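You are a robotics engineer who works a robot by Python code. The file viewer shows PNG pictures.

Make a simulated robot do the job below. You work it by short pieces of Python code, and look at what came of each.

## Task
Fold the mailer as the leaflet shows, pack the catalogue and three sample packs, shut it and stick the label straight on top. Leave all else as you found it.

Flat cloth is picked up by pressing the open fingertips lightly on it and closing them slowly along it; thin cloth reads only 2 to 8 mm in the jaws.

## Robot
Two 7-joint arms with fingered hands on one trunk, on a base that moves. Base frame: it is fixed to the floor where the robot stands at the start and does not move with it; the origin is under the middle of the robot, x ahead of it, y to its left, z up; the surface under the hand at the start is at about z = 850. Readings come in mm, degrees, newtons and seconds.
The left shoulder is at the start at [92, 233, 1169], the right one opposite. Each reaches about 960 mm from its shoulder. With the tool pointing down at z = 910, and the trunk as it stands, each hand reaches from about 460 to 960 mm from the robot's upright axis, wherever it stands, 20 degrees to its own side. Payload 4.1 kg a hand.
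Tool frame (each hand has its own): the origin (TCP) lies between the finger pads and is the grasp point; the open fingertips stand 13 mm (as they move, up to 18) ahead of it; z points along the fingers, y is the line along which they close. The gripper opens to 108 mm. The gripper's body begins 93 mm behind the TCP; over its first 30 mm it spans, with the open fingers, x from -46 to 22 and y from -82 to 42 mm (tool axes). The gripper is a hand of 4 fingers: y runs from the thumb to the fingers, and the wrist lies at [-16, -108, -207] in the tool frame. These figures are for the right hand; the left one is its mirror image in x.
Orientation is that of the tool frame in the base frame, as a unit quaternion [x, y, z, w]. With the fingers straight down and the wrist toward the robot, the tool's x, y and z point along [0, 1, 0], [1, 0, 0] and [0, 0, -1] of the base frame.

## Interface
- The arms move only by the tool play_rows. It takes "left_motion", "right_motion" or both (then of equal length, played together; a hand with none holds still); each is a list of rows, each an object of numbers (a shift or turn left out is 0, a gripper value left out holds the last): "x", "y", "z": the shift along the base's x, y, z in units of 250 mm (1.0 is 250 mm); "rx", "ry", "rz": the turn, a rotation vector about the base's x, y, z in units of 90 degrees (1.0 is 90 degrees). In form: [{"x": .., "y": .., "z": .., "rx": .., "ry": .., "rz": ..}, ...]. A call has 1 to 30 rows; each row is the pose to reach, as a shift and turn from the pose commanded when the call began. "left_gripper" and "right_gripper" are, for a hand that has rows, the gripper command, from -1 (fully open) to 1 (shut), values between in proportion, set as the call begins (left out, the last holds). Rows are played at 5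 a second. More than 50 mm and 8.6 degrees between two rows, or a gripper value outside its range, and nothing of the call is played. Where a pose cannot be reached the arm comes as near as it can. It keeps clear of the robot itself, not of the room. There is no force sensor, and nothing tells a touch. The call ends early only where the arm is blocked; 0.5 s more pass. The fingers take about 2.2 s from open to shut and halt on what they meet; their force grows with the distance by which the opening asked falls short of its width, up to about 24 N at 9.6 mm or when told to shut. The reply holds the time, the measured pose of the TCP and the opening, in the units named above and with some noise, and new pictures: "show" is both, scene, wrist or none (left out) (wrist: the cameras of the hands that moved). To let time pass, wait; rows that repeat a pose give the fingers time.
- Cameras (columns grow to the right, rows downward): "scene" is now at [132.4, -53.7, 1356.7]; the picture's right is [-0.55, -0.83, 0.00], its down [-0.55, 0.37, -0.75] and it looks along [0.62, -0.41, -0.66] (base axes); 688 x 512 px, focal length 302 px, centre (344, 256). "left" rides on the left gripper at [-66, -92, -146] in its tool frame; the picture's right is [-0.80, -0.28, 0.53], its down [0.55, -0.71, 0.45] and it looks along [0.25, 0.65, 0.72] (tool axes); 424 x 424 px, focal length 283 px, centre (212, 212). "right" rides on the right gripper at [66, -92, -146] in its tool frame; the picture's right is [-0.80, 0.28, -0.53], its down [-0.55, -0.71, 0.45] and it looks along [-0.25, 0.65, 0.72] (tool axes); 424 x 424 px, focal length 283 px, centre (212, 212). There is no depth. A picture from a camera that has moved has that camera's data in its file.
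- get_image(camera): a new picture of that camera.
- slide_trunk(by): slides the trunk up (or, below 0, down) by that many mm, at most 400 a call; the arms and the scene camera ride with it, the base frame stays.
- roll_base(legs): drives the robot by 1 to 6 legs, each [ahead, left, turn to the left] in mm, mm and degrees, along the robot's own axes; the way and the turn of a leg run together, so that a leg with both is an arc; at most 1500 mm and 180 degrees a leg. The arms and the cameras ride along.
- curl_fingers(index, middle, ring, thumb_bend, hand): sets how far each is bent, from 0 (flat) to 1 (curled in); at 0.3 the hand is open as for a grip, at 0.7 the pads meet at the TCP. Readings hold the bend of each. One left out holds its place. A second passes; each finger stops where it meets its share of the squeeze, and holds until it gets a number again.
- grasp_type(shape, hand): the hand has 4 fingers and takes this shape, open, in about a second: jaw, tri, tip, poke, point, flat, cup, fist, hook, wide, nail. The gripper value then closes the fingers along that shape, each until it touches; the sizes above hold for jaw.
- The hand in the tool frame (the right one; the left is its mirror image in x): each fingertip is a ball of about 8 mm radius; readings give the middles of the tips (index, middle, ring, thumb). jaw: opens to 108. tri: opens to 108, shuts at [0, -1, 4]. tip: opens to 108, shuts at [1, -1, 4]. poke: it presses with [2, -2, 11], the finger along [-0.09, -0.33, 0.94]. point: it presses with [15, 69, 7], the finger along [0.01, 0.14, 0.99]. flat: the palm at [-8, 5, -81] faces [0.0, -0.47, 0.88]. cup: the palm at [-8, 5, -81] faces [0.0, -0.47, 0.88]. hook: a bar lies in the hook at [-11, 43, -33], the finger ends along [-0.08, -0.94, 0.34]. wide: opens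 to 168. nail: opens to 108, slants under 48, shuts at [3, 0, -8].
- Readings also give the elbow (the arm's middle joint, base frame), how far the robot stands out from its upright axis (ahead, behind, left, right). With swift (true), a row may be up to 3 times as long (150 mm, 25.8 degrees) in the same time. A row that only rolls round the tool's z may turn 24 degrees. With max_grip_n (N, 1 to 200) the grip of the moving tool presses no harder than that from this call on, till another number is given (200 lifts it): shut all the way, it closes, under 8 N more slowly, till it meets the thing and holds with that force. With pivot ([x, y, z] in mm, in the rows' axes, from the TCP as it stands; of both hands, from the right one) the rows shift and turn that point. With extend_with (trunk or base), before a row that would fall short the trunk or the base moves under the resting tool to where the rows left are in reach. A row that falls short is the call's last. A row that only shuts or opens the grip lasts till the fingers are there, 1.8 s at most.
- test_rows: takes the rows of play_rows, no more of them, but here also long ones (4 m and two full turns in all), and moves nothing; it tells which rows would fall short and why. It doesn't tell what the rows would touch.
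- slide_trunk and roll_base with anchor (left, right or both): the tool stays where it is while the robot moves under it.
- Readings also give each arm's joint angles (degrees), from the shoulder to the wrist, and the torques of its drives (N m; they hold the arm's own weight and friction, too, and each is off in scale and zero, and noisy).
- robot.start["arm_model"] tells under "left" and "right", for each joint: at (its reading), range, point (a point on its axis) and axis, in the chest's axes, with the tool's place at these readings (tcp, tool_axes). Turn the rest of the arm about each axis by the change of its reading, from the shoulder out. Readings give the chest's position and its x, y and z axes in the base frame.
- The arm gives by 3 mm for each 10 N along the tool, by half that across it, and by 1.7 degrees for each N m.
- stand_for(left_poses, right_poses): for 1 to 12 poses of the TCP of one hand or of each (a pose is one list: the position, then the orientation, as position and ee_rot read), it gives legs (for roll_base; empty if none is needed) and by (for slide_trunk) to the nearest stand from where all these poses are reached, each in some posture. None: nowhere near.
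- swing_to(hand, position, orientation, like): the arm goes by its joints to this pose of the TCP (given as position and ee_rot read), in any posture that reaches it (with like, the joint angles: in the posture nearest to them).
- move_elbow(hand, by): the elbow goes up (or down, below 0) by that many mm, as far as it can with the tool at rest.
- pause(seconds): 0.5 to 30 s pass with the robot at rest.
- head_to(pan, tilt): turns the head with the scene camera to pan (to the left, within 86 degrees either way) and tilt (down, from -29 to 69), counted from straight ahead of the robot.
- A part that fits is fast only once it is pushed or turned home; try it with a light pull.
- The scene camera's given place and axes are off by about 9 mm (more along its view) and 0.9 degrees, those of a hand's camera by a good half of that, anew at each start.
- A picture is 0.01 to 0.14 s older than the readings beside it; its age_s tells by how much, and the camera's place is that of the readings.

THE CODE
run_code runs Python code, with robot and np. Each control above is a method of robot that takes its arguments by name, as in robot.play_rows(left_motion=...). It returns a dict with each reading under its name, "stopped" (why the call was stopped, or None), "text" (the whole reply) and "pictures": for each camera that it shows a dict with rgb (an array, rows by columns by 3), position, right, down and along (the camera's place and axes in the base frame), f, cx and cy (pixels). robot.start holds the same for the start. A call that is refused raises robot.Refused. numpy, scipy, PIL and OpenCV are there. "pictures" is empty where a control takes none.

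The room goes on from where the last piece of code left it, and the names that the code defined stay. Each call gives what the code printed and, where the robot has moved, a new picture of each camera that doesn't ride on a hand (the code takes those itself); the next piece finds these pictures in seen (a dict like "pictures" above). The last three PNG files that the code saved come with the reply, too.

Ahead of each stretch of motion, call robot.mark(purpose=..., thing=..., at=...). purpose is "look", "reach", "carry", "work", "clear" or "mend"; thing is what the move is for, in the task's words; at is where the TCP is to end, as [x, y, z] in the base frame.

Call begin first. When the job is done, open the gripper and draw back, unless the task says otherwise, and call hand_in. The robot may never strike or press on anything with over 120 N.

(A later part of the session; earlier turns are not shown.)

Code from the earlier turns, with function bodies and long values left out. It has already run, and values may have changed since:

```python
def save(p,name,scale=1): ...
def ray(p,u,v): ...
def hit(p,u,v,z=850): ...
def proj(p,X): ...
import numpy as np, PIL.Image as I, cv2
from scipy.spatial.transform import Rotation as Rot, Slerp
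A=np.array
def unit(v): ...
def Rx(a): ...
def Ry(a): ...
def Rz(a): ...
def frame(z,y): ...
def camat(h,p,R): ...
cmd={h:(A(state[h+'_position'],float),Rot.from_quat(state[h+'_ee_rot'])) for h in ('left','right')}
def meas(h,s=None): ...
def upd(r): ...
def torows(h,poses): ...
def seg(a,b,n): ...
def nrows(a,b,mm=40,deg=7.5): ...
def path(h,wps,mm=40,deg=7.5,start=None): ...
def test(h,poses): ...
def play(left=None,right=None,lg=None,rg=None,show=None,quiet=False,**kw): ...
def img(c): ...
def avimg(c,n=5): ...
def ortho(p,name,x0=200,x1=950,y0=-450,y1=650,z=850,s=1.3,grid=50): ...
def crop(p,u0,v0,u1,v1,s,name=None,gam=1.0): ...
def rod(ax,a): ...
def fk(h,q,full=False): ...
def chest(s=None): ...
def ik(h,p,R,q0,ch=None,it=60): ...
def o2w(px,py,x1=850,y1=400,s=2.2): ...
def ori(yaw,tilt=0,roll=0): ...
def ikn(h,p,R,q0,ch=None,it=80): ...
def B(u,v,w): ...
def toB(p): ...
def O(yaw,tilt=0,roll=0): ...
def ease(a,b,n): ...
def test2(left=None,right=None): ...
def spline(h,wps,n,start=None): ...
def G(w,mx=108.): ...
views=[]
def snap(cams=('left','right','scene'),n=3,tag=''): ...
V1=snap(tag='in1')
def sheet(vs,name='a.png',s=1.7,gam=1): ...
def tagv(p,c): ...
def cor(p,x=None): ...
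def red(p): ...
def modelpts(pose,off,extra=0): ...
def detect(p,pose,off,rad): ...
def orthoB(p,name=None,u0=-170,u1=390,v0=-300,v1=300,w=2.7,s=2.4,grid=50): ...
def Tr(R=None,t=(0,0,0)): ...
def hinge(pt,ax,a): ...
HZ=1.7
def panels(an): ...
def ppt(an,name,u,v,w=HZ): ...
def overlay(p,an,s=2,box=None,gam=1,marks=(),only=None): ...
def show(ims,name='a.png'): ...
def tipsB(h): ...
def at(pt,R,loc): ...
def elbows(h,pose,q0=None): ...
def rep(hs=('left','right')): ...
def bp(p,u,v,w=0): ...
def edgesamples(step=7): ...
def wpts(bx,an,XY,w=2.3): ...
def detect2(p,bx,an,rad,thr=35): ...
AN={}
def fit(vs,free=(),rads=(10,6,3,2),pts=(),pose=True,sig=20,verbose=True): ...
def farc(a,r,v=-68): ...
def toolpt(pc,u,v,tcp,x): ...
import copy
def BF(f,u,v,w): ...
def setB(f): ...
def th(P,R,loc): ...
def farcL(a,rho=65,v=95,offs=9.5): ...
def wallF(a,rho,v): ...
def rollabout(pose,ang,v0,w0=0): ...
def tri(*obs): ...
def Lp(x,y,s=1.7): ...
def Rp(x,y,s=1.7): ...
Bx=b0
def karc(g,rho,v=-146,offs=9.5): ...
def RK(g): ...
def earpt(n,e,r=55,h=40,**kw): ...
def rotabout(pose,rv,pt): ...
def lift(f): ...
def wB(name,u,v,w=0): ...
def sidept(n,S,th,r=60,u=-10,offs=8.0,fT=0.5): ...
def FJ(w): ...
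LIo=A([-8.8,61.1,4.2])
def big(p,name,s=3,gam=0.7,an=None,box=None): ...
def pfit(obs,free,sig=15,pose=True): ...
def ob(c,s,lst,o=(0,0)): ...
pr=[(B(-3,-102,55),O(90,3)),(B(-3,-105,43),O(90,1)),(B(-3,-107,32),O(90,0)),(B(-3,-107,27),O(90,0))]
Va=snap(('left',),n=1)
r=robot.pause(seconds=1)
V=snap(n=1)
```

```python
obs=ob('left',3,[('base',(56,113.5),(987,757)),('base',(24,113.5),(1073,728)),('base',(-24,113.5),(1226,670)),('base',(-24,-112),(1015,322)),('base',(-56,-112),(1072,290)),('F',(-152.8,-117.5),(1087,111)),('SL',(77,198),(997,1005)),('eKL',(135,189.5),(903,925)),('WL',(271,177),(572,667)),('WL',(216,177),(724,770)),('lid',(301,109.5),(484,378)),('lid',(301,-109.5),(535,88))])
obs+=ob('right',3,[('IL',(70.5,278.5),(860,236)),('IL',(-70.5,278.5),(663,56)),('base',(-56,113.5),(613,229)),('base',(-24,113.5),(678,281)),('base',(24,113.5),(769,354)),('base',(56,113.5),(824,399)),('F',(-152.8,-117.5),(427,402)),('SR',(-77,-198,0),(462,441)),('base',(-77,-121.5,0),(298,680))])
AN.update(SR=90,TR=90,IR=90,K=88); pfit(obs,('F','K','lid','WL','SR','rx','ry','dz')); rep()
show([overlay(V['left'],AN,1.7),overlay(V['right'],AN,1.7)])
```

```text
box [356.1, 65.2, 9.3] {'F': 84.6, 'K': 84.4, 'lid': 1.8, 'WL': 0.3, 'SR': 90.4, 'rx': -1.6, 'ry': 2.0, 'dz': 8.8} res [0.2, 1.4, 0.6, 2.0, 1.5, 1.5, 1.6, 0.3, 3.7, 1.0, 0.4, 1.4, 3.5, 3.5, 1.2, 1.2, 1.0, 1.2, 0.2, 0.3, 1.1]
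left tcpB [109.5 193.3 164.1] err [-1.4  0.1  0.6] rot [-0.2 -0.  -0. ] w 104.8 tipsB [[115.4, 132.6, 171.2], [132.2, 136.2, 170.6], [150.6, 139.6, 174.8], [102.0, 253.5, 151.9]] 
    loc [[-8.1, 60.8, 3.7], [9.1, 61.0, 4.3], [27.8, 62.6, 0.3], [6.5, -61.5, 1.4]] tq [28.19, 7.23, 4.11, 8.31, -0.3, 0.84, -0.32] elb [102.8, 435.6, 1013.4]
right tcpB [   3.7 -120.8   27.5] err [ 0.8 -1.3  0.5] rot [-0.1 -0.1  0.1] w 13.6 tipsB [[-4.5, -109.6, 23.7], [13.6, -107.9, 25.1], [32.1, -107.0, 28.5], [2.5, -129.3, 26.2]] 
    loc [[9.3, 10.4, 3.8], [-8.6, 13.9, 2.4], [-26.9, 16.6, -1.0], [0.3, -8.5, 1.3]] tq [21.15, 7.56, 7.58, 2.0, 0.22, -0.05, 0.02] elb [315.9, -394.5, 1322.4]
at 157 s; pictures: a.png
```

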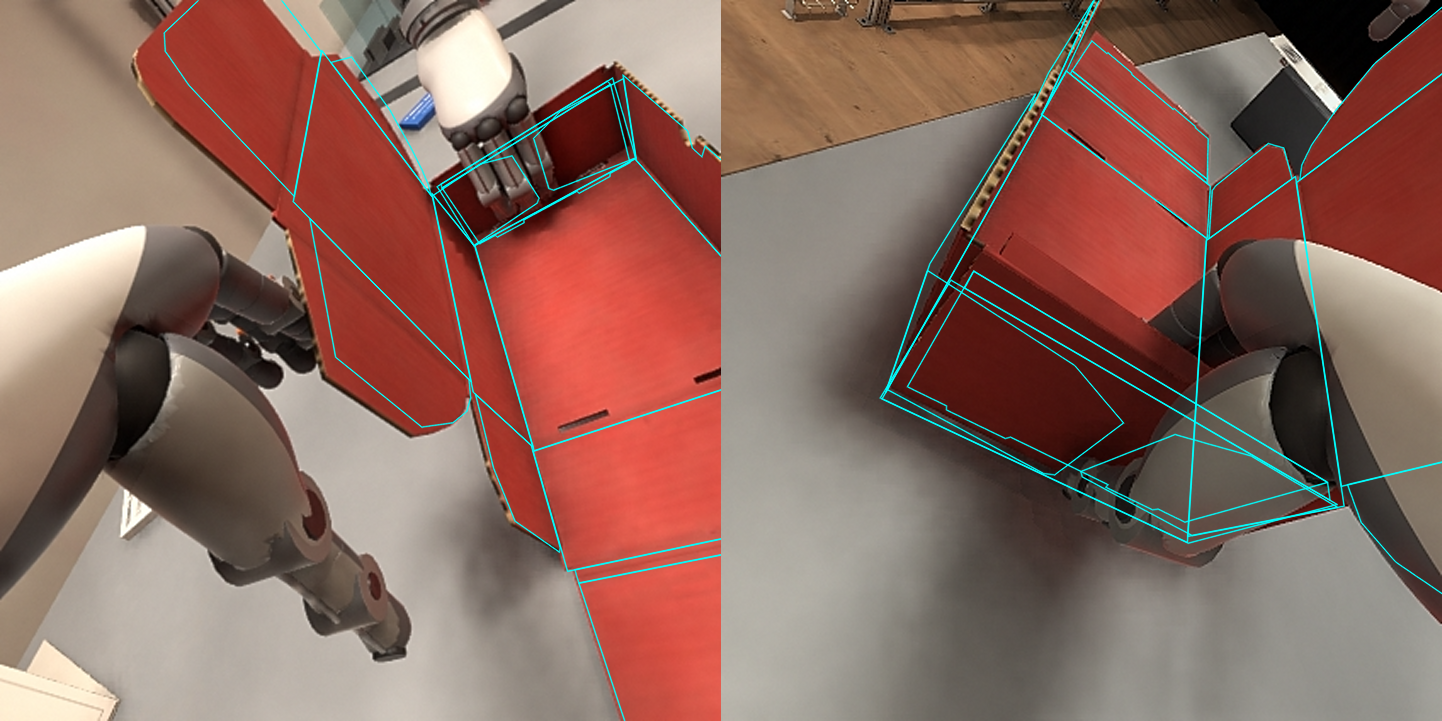

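```python
def BW(X,an): 
    R=Rz(Bx['yaw'])*Rot.from_rotvec(np.radians([an.get('rx',0),an.get('ry',0),0])); return R.apply(X)+Bx['o']+[0,0,an.get('dz',0)]
def overlay(p,an,s=2,box=None,gam=1,marks=(),only=None):
    c=cor(p); H_,W_=p['rgb'].shape[:2]; u0,v0,u1,v1=box or (0,0,W_,H_); o=crop(p,u0,v0,u1,v1,s,gam=gam).copy()
    for k,(M,P) in (panels(an).items() if an is not None else []):
        if only and k not in only: continue
        X=BW(A([(M@A([a,b,HZ,1]))[:3] for a,b in P]),an)
        for a,b in zip(X,np.roll(X,-1,0)):
            Y=a+(b-a)*np.linspace(0,1,12)[:,None]; Y=Y[(Y-c['position'])@c['along']>25]
            if len(Y)>1: cv2.polylines(o,[np.round(((proj(c,Y)-[u0,v0])*s-0.5)*8).astype(np.int32)],False,(0,255,255),1,cv2.LINE_AA,3)
    for X in marks:
        q=(proj(c,X)-[u0,v0])*s; cv2.drawMarker(o,(int(q[0]),int(q[1])),(0,255,0),0,9)
    return o
robot.mark(purpose="reach",thing="mailer's back left ear",at=B(100,235,40).round().tolist())
LE=O(-70,10); p0,R0=cmd['right']
pr=[(p0+A([-6,0,-14])*f,R0) for f in (0.3,0.6,0.85,1)]
pl=spline('left',[at((135,160,168),LE,LIo),at((135,200,140),LE,LIo)],5)
play(pl,pr,quiet=True)
r=robot.grasp_type(shape='nail',hand='left'); upd(r)
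r=robot.move_elbow(hand='left',by=230); upd(r); print(r['left_elbow'],r['left_joint angles'])
LIn=A([-0.3,60,3.6])
pl=spline('left',[at((122,185,80),LE,LIn),at((108,176,42),LE,LIn)],5)
play(pl,None,quiet=True); rep()
V=snap(n=1); AN.update(rx=0,ry=0,dz=0,eKR=90,eFR=90); Bx['o']=Bx['o']+[-6,0,0]; fit(V,('K',),rads=(10,6,3,2),sig=3)
show([overlay(V['left'],AN,1.7),overlay(V['right'],AN,1.7)])
```

```text
[56.3, 590.3, 1233.8] [46.5, 73.0, -52.0, 107.3, 107.4, -43.6, -37.4]
left tcpB [ 86.6 232.7  33.9] err [-1.3  0.5 -1.2] rot [-0.2  0.1  0.3] w 103.4 tipsB [[107.6, 176.7, 40.6], [91.6, 248.5, 82.8], [105.9, 258.2, 91.4], [71.8, 291.5, 21.7]] 
    loc [[0.3, 60.1, 4.0], [10.0, -4.2, -50.5], [26.7, -6.8, -59.7], [6.5, -61.5, 1.4]] tq [25.51, 11.01, 8.49, 5.78, -0.71, 0.82, -0.21] elb [52.7, 583.2, 1187.8]
right tcpB [  -3.2 -118.3   16.6] err [-0.1  0.3  3.6] rot [-0.  -0.2  0.2] w 11.6 tipsB [[-11.6, -108.7, 13.1], [8.7, -107.6, 14.8], [25.2, -107.8, 17.5], [-5.4, -126.3, 15.6]] 
    loc [[9.3, 8.7, 3.5], [-10.8, 11.8, 1.8], [-27.3, 13.2, -0.8], [1.4, -8.2, 1.0]] tq [17.93, 7.42, 5.18, 2.01, 0.03, 0.02, -0.04] elb [319.2, -391.3, 1310.6]
box [354.2  63.9   8.4] {'K': np.float64(84.8)} [52, 67, 144] med 0.54
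at 162 s; pictures: scene, a.png
```

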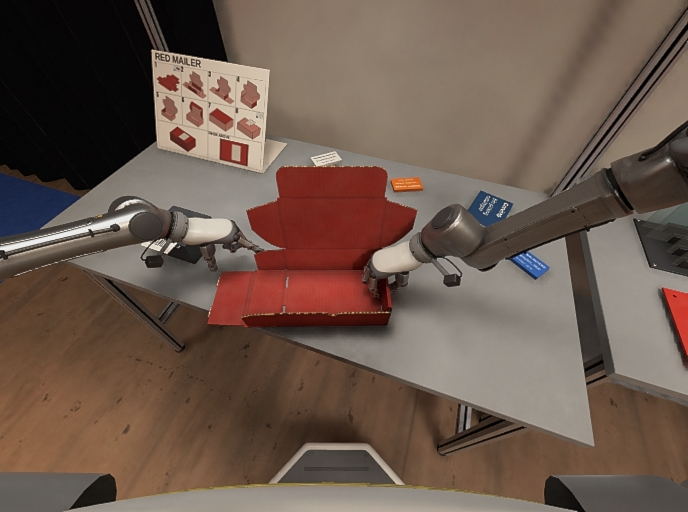

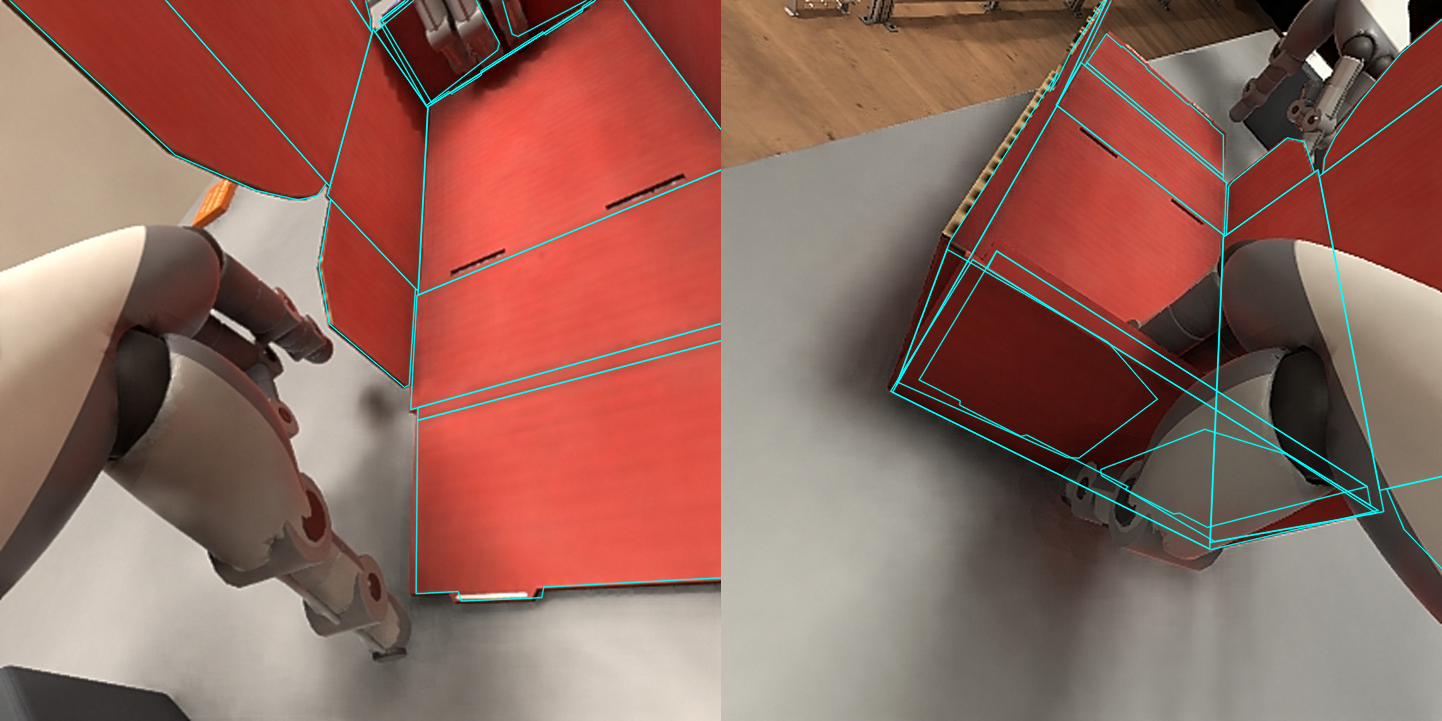

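```python
robot.mark(purpose="work",thing="mailer's back left ear",at=at(earpt('eKL',140),LE,LIn)[0].round().tolist())
pl=[at(earpt('eKL',e,h=37),LE,LIn) for e in (0,18,36,54,72,90,106,120,132,143)]
play(pl,None,quiet=True)
V=snap(n=1); AN.update(eKL=135); fit(V,(),rads=(16,10,6,3,2),sig=3); a=overlay(V['right'],AN,4,(190,0,380,170))
pl=[at(earpt('eKL',e,h=37),LE,LIn) for e in (125,105,85,68)]
play(pl,None,quiet=True); rep()
V=snap(n=1); AN.update(eKL=92); fit(V,(),rads=(10,6,3,2),sig=3)
show([a,overlay(V['right'],AN,4,(190,0,380,170))],'b.png'); show([overlay(V['left'],AN,1.7),overlay(V['scene'],AN,3.5,(190,150,420,350))])
```

```text
box [360.8  62.6   7.1] {} [15, 29, 119] med 0.54
left tcpB [  8.7 201.7  35.3] err [-1.5 -0.8 -0.7] rot [-0.2  0.1  0.3] w 103.9 tipsB [[31.8, 147.5, 42.0], [13.1, 217.7, 84.2], [27.0, 227.9, 92.8], [-8.3, 259.9, 23.1]] 
    loc [[0.6, 59.2, 3.8], [10.0, -4.2, -50.5], [26.7, -6.8, -59.7], [6.5, -61.5, 1.4]] tq [22.91, 10.49, 8.23, 6.33, -0.95, 0.84, -0.2] elb [26.1, 592.6, 1185.9]
right tcpB [  -3.  -115.8   16.4] err [-0.1 -0.3  3.4] rot [-0.1 -0.2  0.1] w 11.1 tipsB [[-11.8, -106.6, 12.8], [6.9, -105.4, 13.8], [24.6, -105.2, 18.7], [-4.2, -125.2, 14.6]] 
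    loc [[9.3, 8.7, 3.5], [-9.3, 11.0, 2.6], [-26.9, 12.3, -2.2], [0.6, -9.4, 1.8]] tq [18.12, 7.15, 5.52, 2.26, 0.03, 0.08, -0.1] elb [319.2, -391.3, 1310.6]
box [360.7  63.9   6.7] {} [22, 42, 115] med 0.5
at 167 s; pictures: scene, b.png, a.png
```

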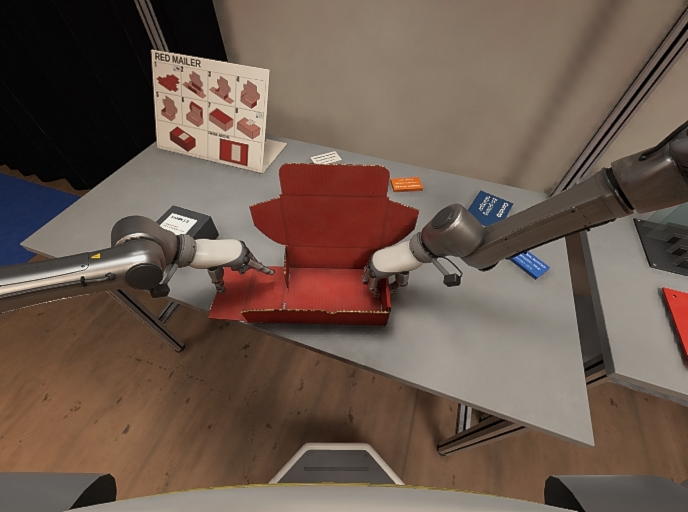

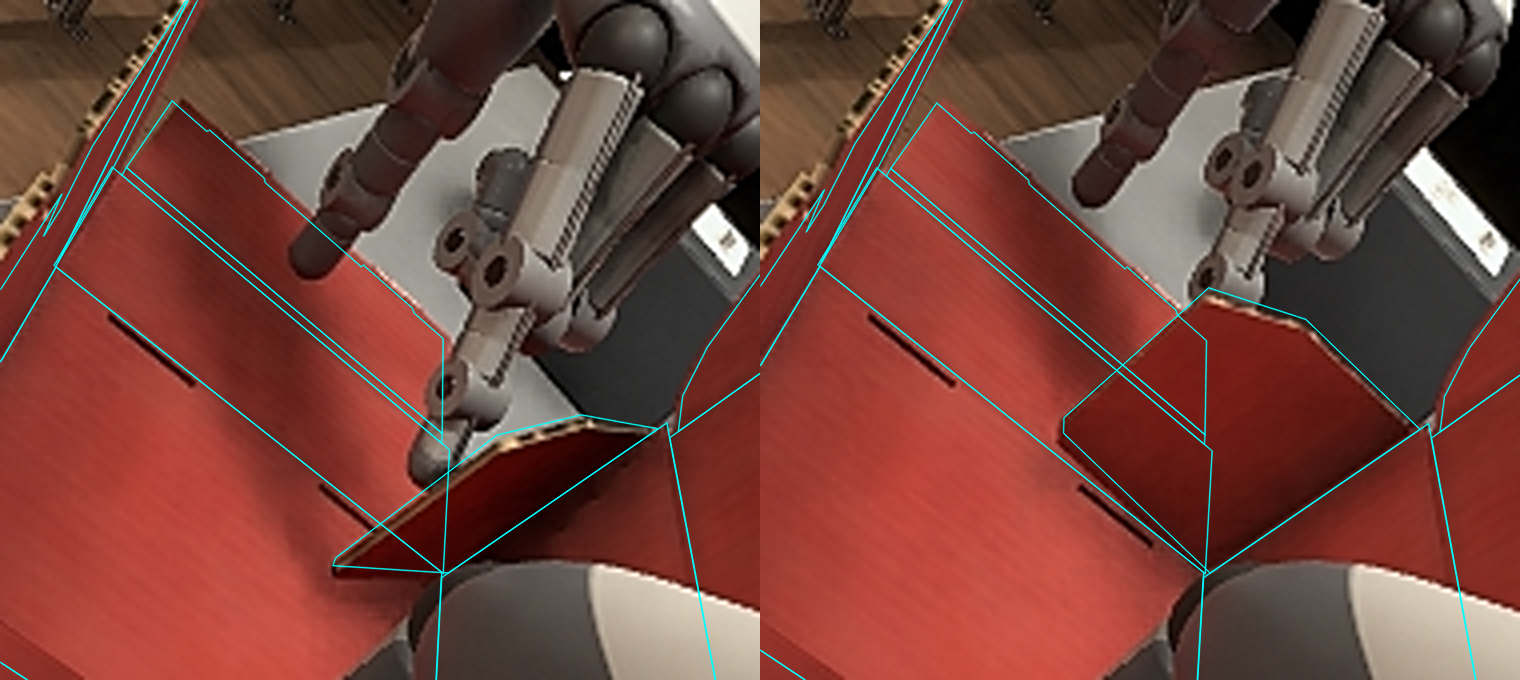

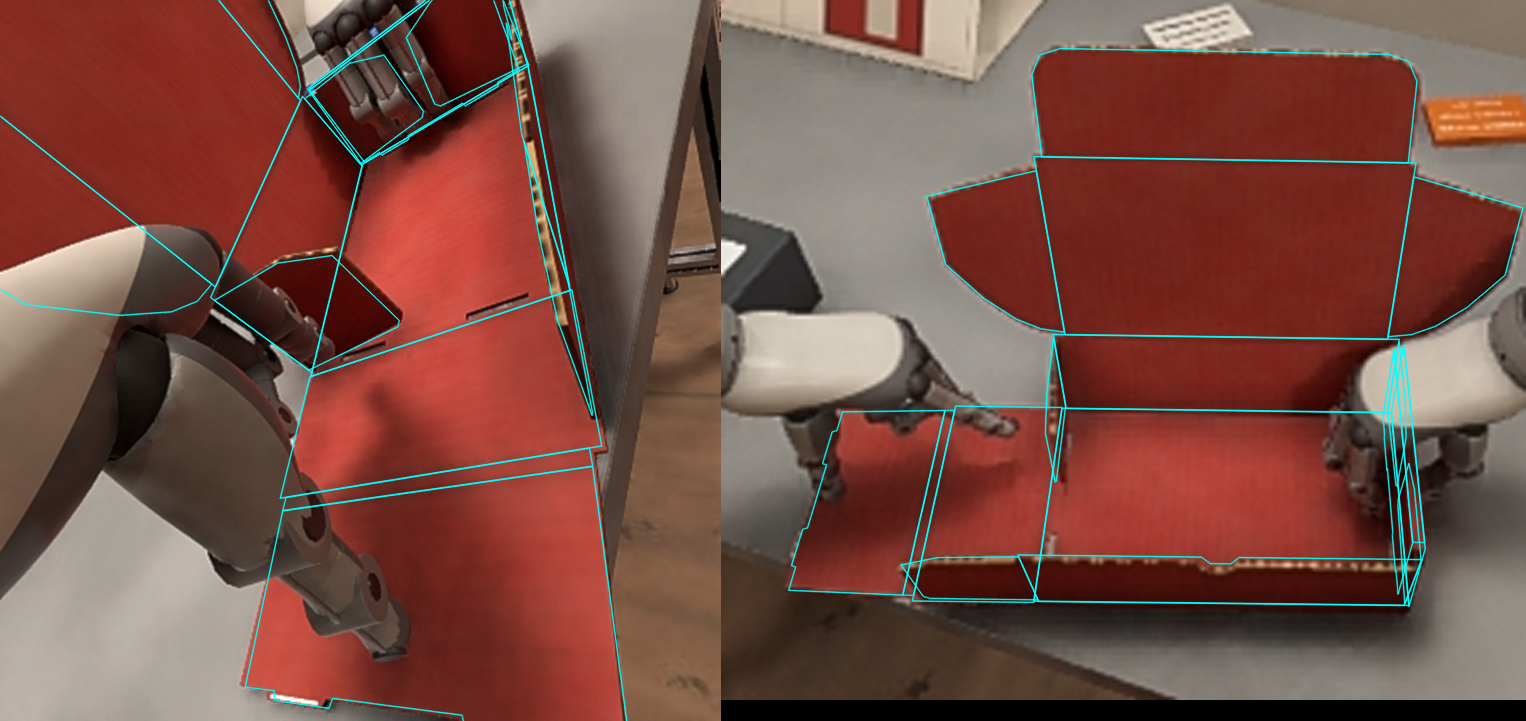

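```python
AN.update(eKL=95); Bx['o']=Bx['o']+[-2.5,0,0]
robot.mark(purpose="work",thing="mailer's front left ear",at=at(earpt('eFL',140),LE,LIn)[0].round().tolist())
pl=spline('left',[at((-30,192,62),LE,LIn),at((-82,210,56),LE,LIn),at((-100,185,42),LE,LIn)],8)
pl+=[at(earpt('eFL',e,h=37,r=52),LE,LIn) for e in (0,18,36,54,72,90,106,120,132,143)]
print(test('left',pl))
play(pl,None,quiet=True)
V=snap(n=1); AN.update(eFL=130); fit(V,(),rads=(16,10,6,3,2),sig=3); rep()
show([overlay(V['left'],AN,1.7),overlay(V['right'],AN,1.7)])
```

```text
every row is in reach
left fingertips at the last pose, as now bent (base frame): [[307.0, 141.0, 892.0], [281.0, 208.0, 935.0], [293.0, 220.0, 944.0], [255.0, 248.0, 873.0]]
box [378.3  80.5   7.8] {} [7, 3, 38] med 0.79
left tcpB [-82.9 124.4  36.5] err [ 0.2 -0.2  1.1] rot [-0.1  0.   0.3] w 105.8 tipsB [[-60.6, 68.5, 43.8], [-78.3, 140.1, 85.5], [-63.2, 152.1, 93.5], [-99.1, 182.8, 24.4]] 
    loc [[0.0, 60.5, 3.3], [10.0, -4.2, -50.5], [28.5, -8.2, -59.4], [6.5, -61.5, 1.4]] tq [17.48, 8.89, 6.25, 7.87, -1.0, 1.03, -0.33] elb [-3.3, 576.7, 1120.7]
right tcpB [ -24.5 -131.2   15.9] err [-0.3 -0.4  2.9] rot [-0.1 -0.1 -0.3] w 11.8 tipsB [[-30.0, -118.2, 11.4], [-13.2, -122.7, 16.6], [3.1, -126.9, 17.3], [-25.9, -140.5, 14.1]] 
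    loc [[6.5, 12.5, 4.5], [-10.6, 9.4, -0.7], [-27.2, 6.5, -1.4], [0.6, -9.4, 1.8]] tq [18.34, 7.28, 5.66, 1.95, -0.09, 0.21, -0.15] elb [319.1, -394.7, 1307.5]
at 171 s; pictures: scene, a.png
```

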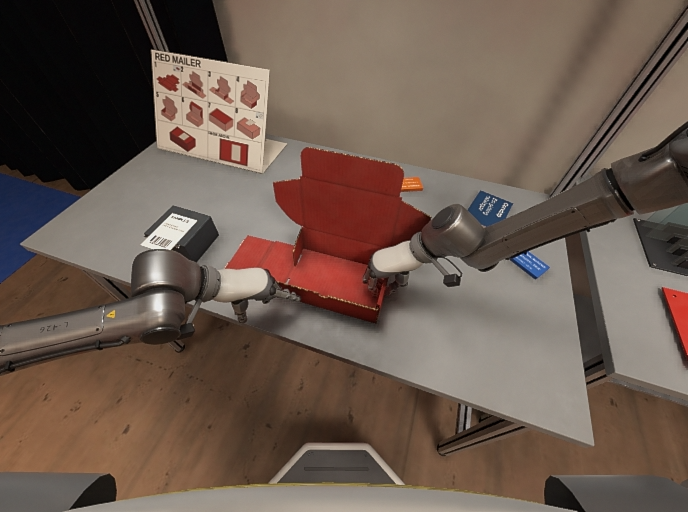

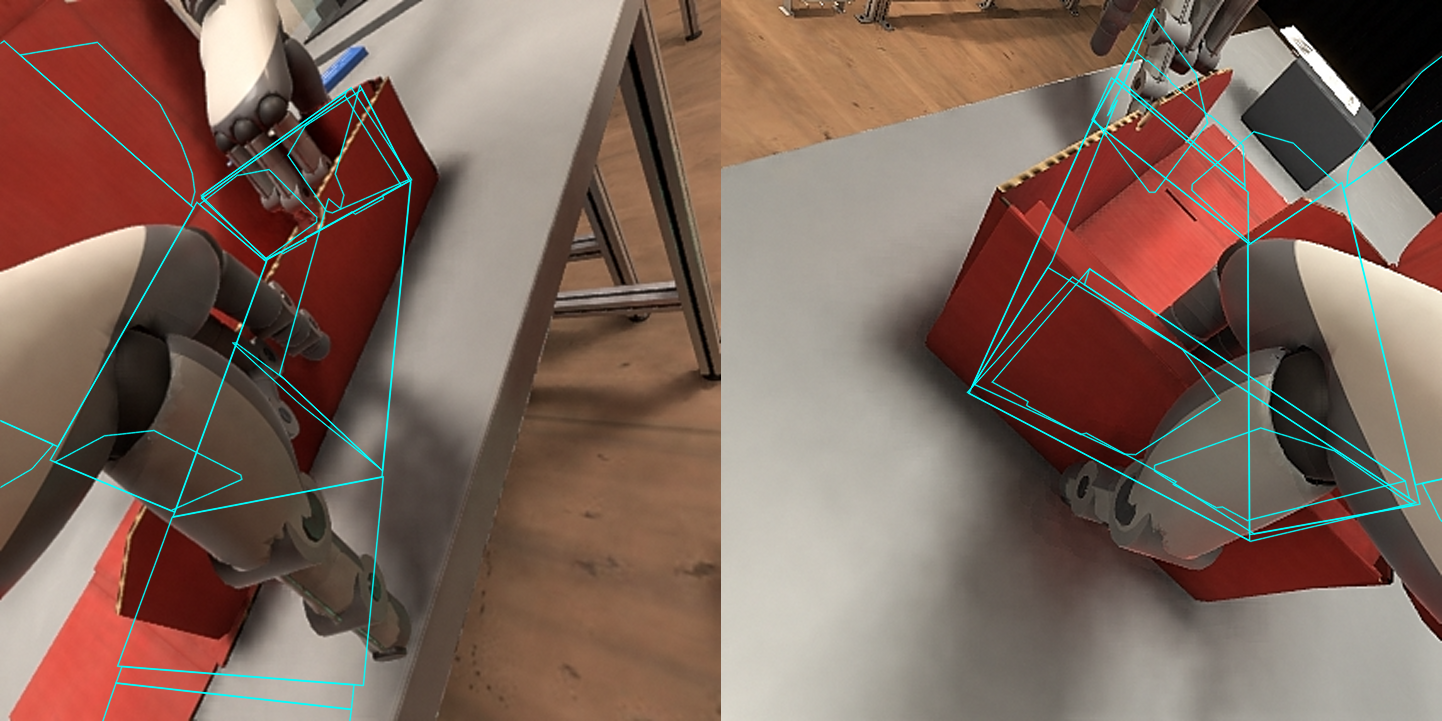

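```python
setB((358,64,6.7))
robot.mark(purpose="mend",thing="mailer (square it again)",at=cmd['right'][0].round().tolist())
pl=spline('left',[at((-85,125,50),LE,LIn),at((-125,175,55),LE,LIn),at((-128,178,45),LE,LIn)],6)
p0,R0=cmd['right']
pr=[(p0,R0),(p0,R0),(p0+[0,0,3],R0),(p0+[0,0,7],R0),(p0+[-1,0,8],Rz(2)*R0),(p0+[-3,0,8],Rz(4)*R0),(p0+[-4,0,7],Rz(5)*R0),(p0+[-4,0,4],Rz(5)*R0)]
play(pl,pr,quiet=True)
V=snap(n=1); big(V['scene'],'a.png',5,box=(190,140,440,350)); rep()
```

```text
left tcpB [-149.7  233.4   38.1] err [ 0.9  0.1 -0. ] rot [-0.2  0.1  0.3] w 105.6 tipsB [[-126.3, 177.9, 45.5], [-145.4, 249.3, 87.0], [-132.1, 260.3, 95.7], [-167.1, 291.4, 25.9]] 
    loc [[0.0, 60.5, 3.3], [10.0, -4.2, -50.5], [26.5, -7.5, -59.9], [6.5, -61.5, 1.4]] tq [10.23, 12.62, 5.03, 7.46, -0.96, 0.95, -0.27] elb [-102.0, 618.8, 1225.5]
right tcpB [  -3.5 -115.7   18.9] err [-0.   1.1  1.9] rot [-0.1  0.  -0.1] w 10.4 tipsB [[-13.5, -105.9, 14.6], [5.4, -105.7, 18.3], [23.2, -106.9, 19.5], [-3.8, -125.1, 17.1]] 
    loc [[9.7, 10.1, 4.3], [-9.2, 9.7, 0.6], [-27.0, 8.0, -0.6], [0.6, -9.4, 1.8]] tq [20.42, 8.52, 7.38, 1.8, 0.29, 0.15, 0.01] elb [322.5, -389.9, 1311.3]
at 174 s; pictures: scene, a.png
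```

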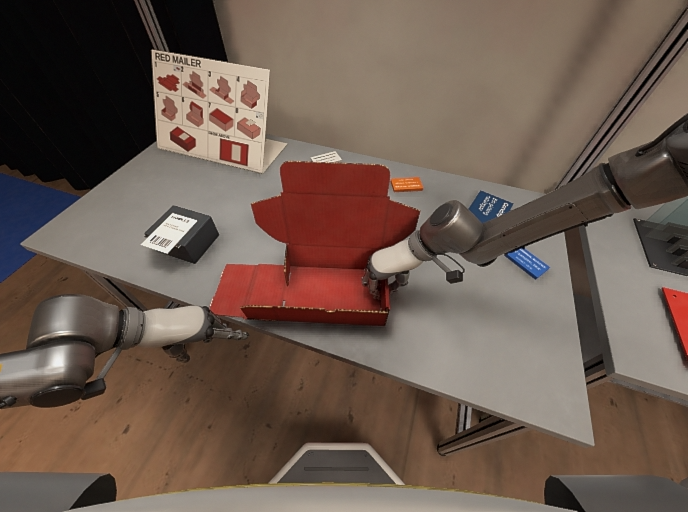

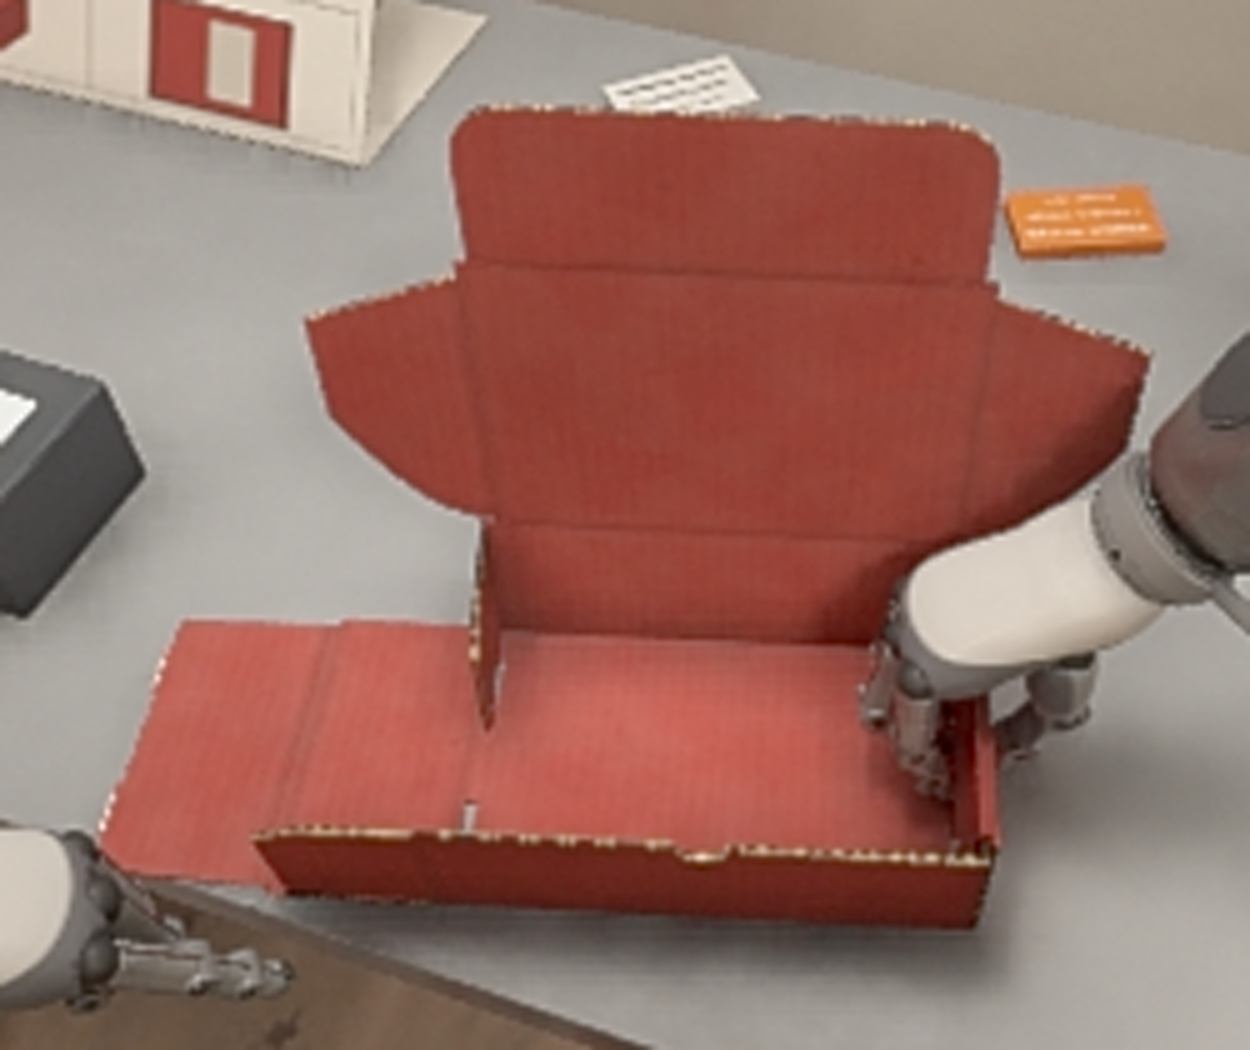

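```python
p0,R0=cmd['right']
play(None,[(p0+[0,0,2],Rz(2)*R0),(p0+[-1,0,2],Rz(5)*R0),(p0+[-1,0,0],Rz(5.5)*R0)],quiet=True)
setB((352,63,9.3))
robot.mark(purpose="reach",thing="mailer's base (hold it down)",at=B(0,-35,12).round().tolist())
p0,R0=cmd['right']
pr=[(p0,R0),(p0+[0,0,1],R0),(p0+[0,0,8],R0),(p0+[0,0,35],R0),(B(0,-116,85),O(90,0)),(B(0,-100,104),O(90,-2)),(B(0,-70,106),O(90,-3))]
play(None,pr,rg=G(72),quiet=True); rep(('right',))
V=snap(n=1); AN.update(eFL=3); fit(V,('K',),rads=(16,10,6,3,2),sig=3)
show([overlay(V['left'],AN,1.7),overlay(V['right'],AN,1.7)]); show([overlay(V['left'],None,5,(150,0,330,160),gam=0.6),overlay(V['scene'],AN,3.5,(190,150,420,350))],'b.png')
```

```text
right tcpB [ -0.9 -72.2 109.5] err [-0.9 -2.2  3.5] rot [-0.2  0.1 -0. ] w 71.7 tipsB [[-10.5, -28.6, 102.7], [9.2, -28.7, 103.0], [27.0, -28.5, 106.7], [4.0, -116.6, 109.1]] 
    loc [[9.6, 43.9, 4.4], [-10.1, 43.8, 4.0], [-27.9, 43.8, 0.3], [-4.9, -44.3, 2.9]] tq [20.71, 6.96, 7.26, 0.73, 0.34, -0.09, -0.03] elb [325.0, -335.3, 1408.1]
box [358.   35.8  12.9] {'K': np.float64(84.8)} [17, 44, 123] med 0.87
at 179 s; pictures: scene, a.png, b.png
```

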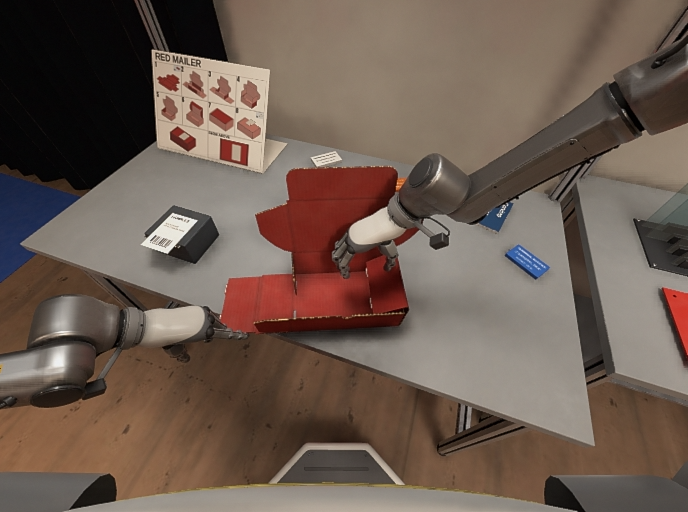

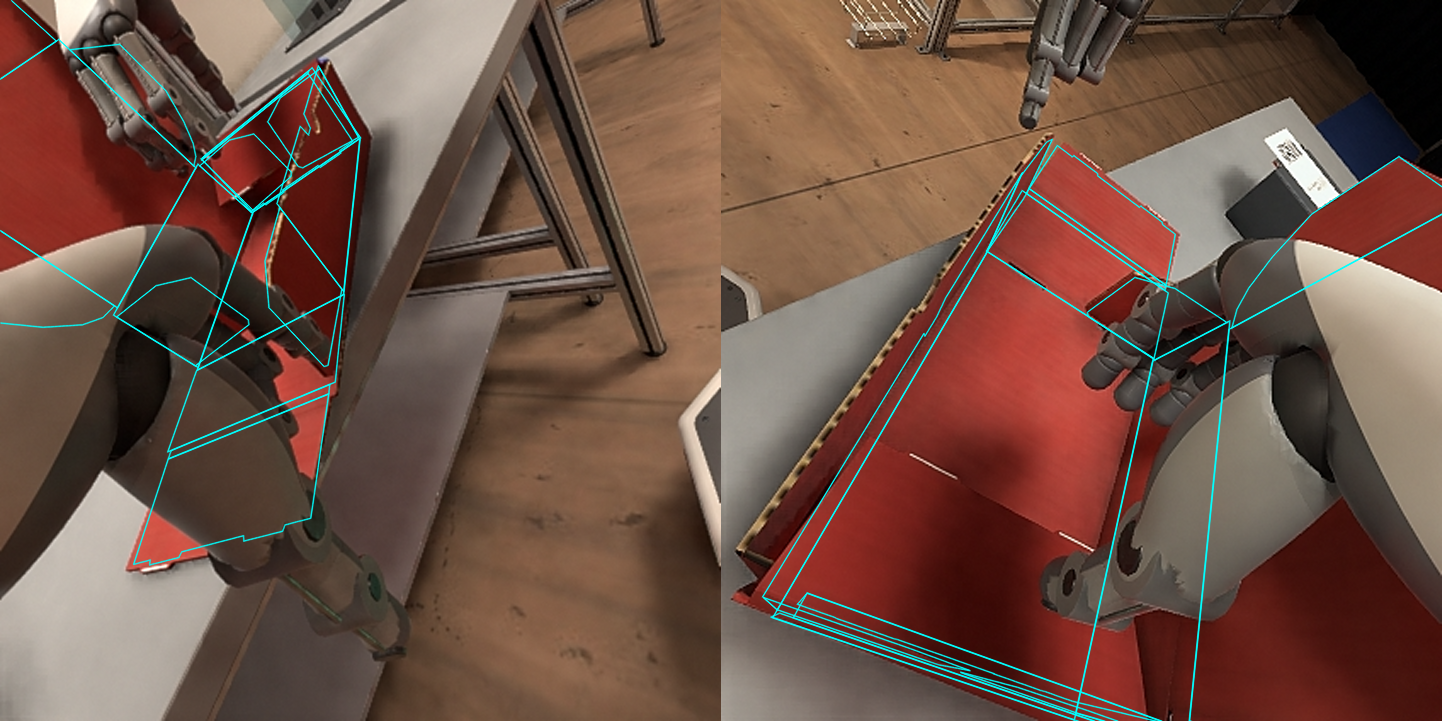

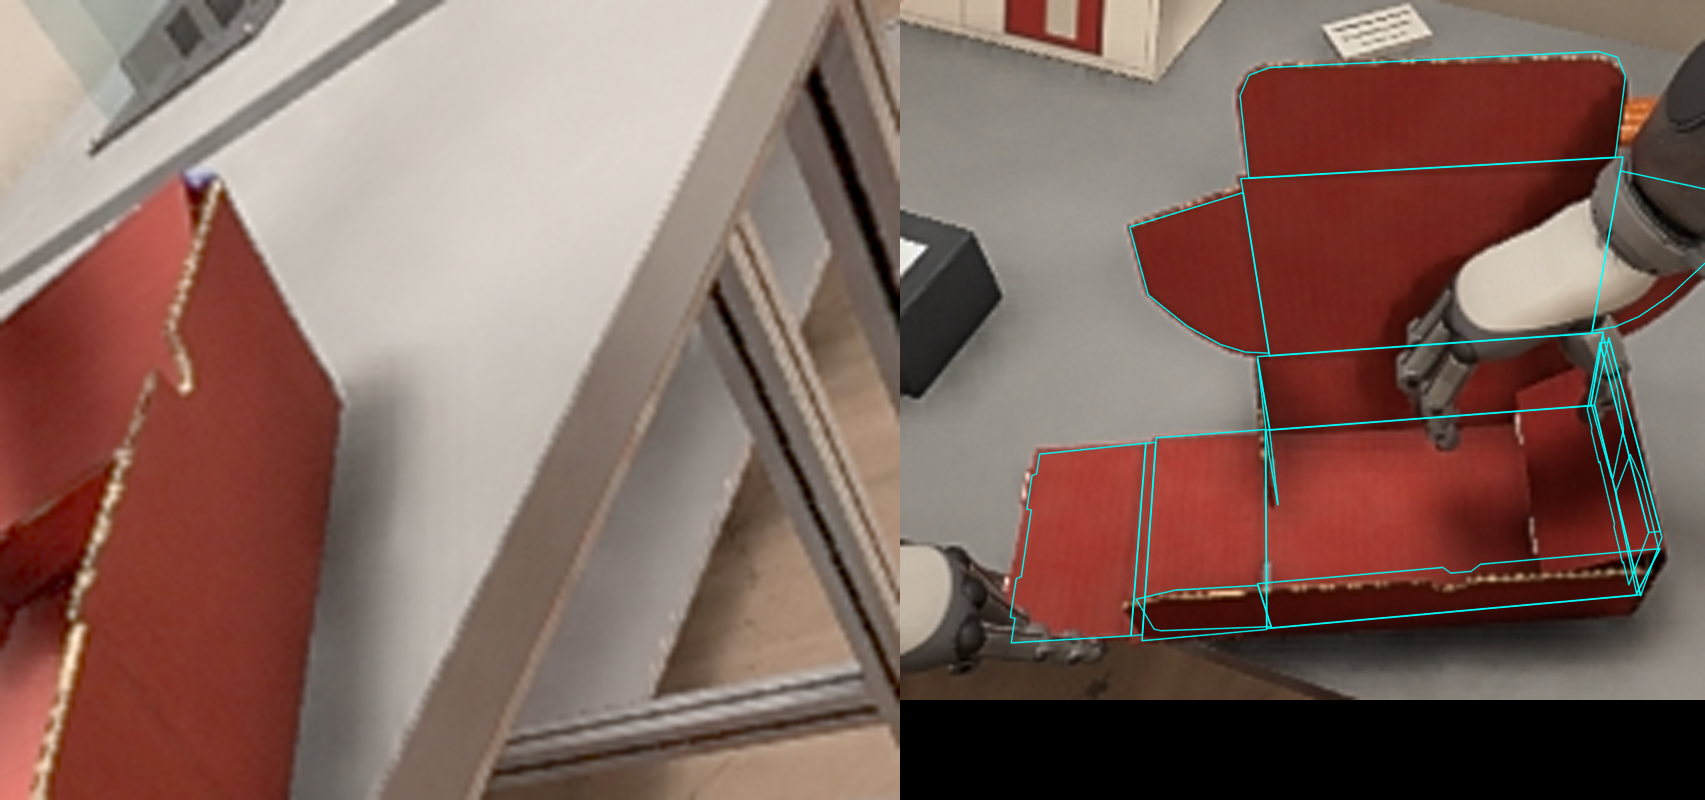

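```python
Vnow=V; keepB=copy.deepcopy(Bx); keepA=dict(AN)
idx=[i for i,p in enumerate(views) if p['cam']=='right' and abs(p['tcp'][0][2]-878.5)<0.6]; print(idx,len(views))
i=idx[-1]; V=dict(left=views[i-1],right=views[i],scene=views[i+1])
setB((356.1,65.2,9.3)); AN.update(F=84.6,K=84.4,SR=90.4,TR=70,IR=110,rx=-1.6,ry=2,dz=8.8,eFL=0,eKL=0)
show([overlay(V['right'],None,10,(120,110,200,180),gam=0.6),overlay(V['left'],None,8,(320,20,400,120),gam=0.5)])
show([overlay(V['right'],AN,10,(120,110,200,180),gam=0.6),overlay(V['left'],AN,8,(320,20,400,120),gam=0.5)],'b.png')
Vpin=V
```

```text
[129, 132] 152
at 179 s; pictures: a.png, b.png
```

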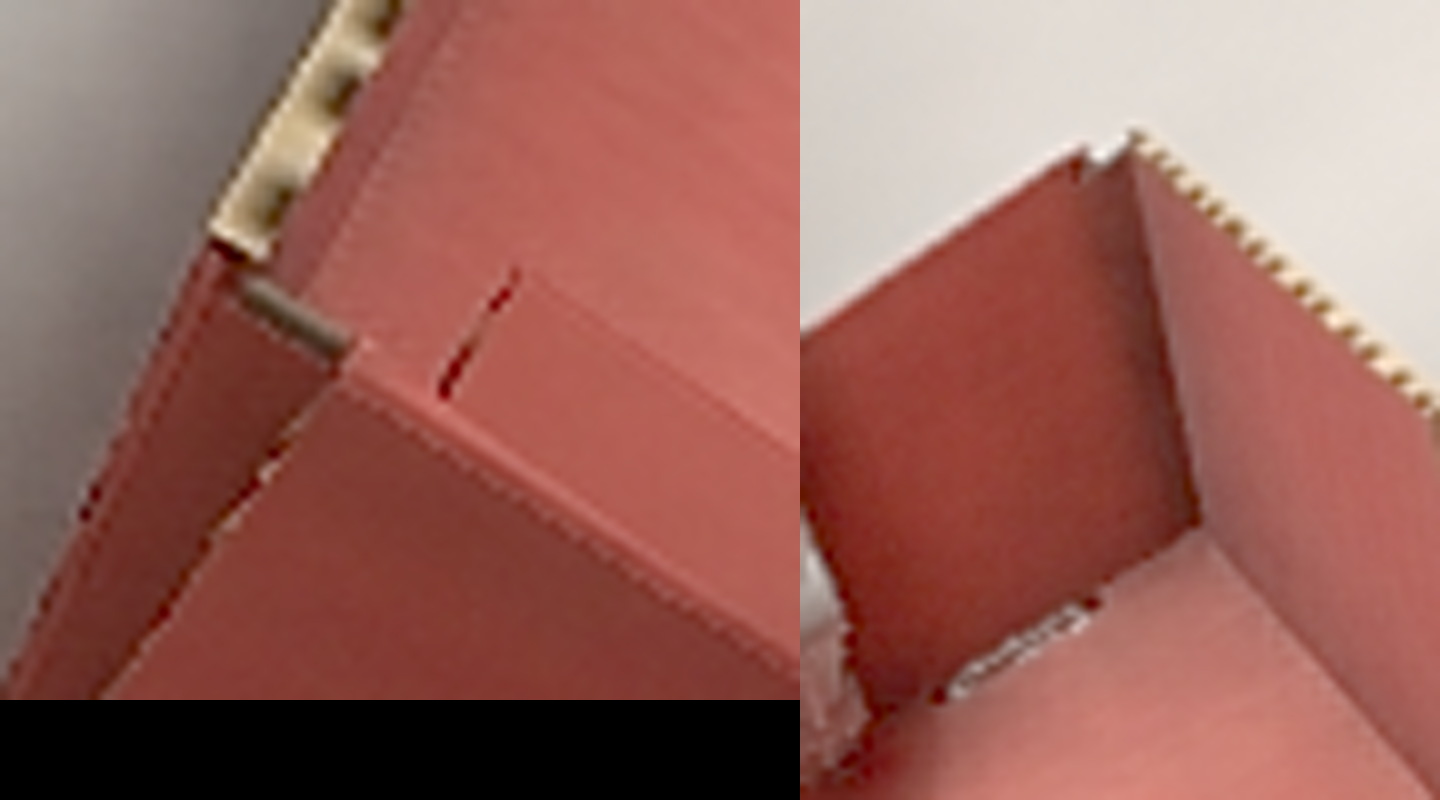

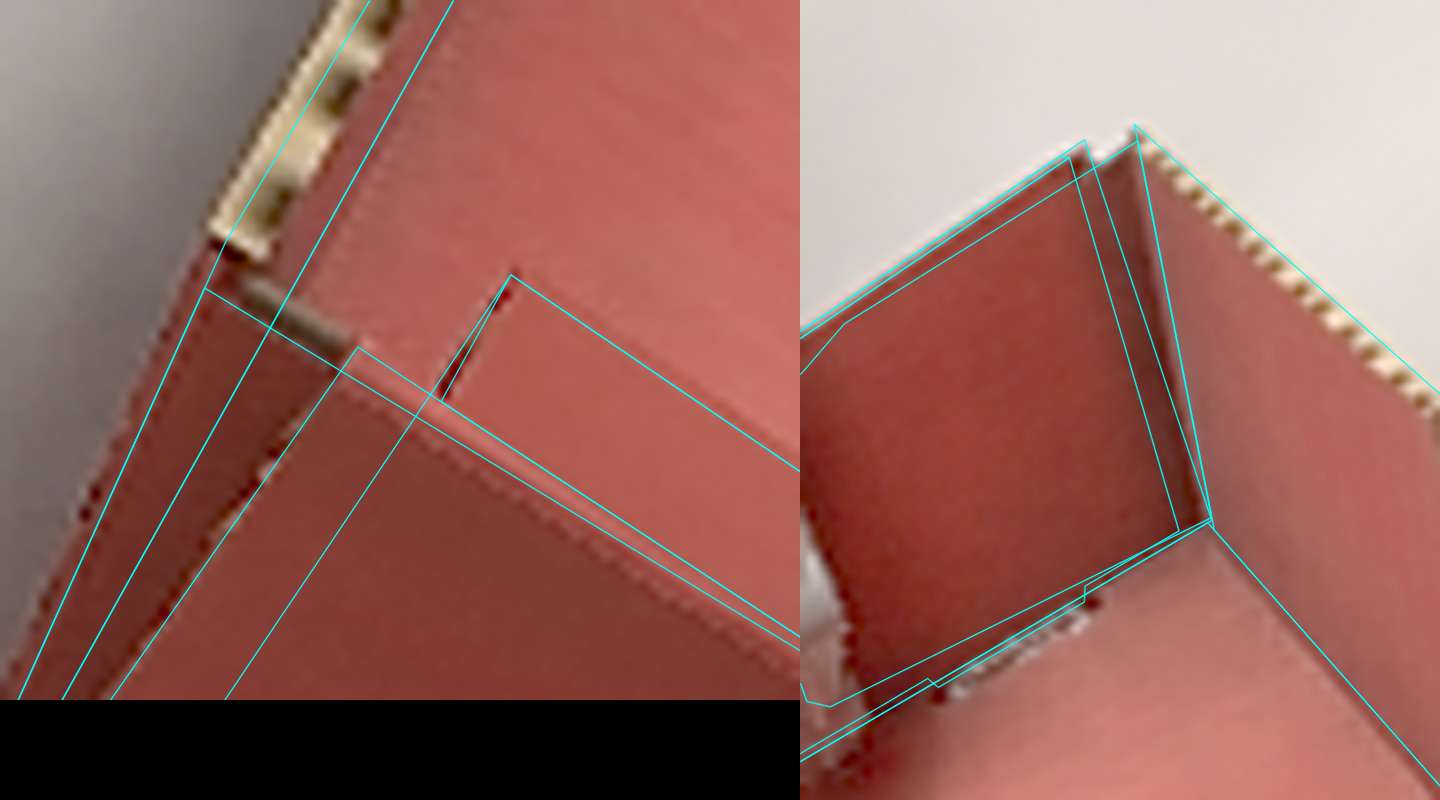

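```python
for i,p in enumerate(views):
    if p['cam']=='left' and i>130: print(i,p['tcp'][0].round(),end='; ')
setB((425.7,43.8,7.17))
a=orthoB(V1['left'],None,u0=-80,u1=20,v0=180,v1=295,w=2.0,s=7,grid=10); b=orthoB(V1['left'],None,u0=-80,u1=20,v0=95,v1=195,w=2.0,s=7,grid=10); show([a,b],'a.png')
show([overlay(views[134],None,10,(255,325,330,375),gam=0.8),overlay(views[7],None,1,(0,0,10,10))],'b.png')
k=[i for i,p in enumerate(views) if p['cam']=='right' and p['tcp'][0][1]<-160 and p['tcp'][0][2]<870 and i>60]; print(k)
show([overlay(views[k[-1]],None,10,(130,240,230,330),gam=0.6)],'c.png')
Bx=keepB; AN.clear(); AN.update(keepA); V=Vnow
```

```text
131 [ 433.  274. 1015.]; 134 [404. 309. 885.]; 137 [352. 201. 885.]; 140 [345. 264. 886.]; 143 [279. 192. 888.]; 146 [182. 278. 889.]; 149 [181. 277. 890.]; [98, 101]
at 179 s; pictures: a.png, b.png, c.png
```

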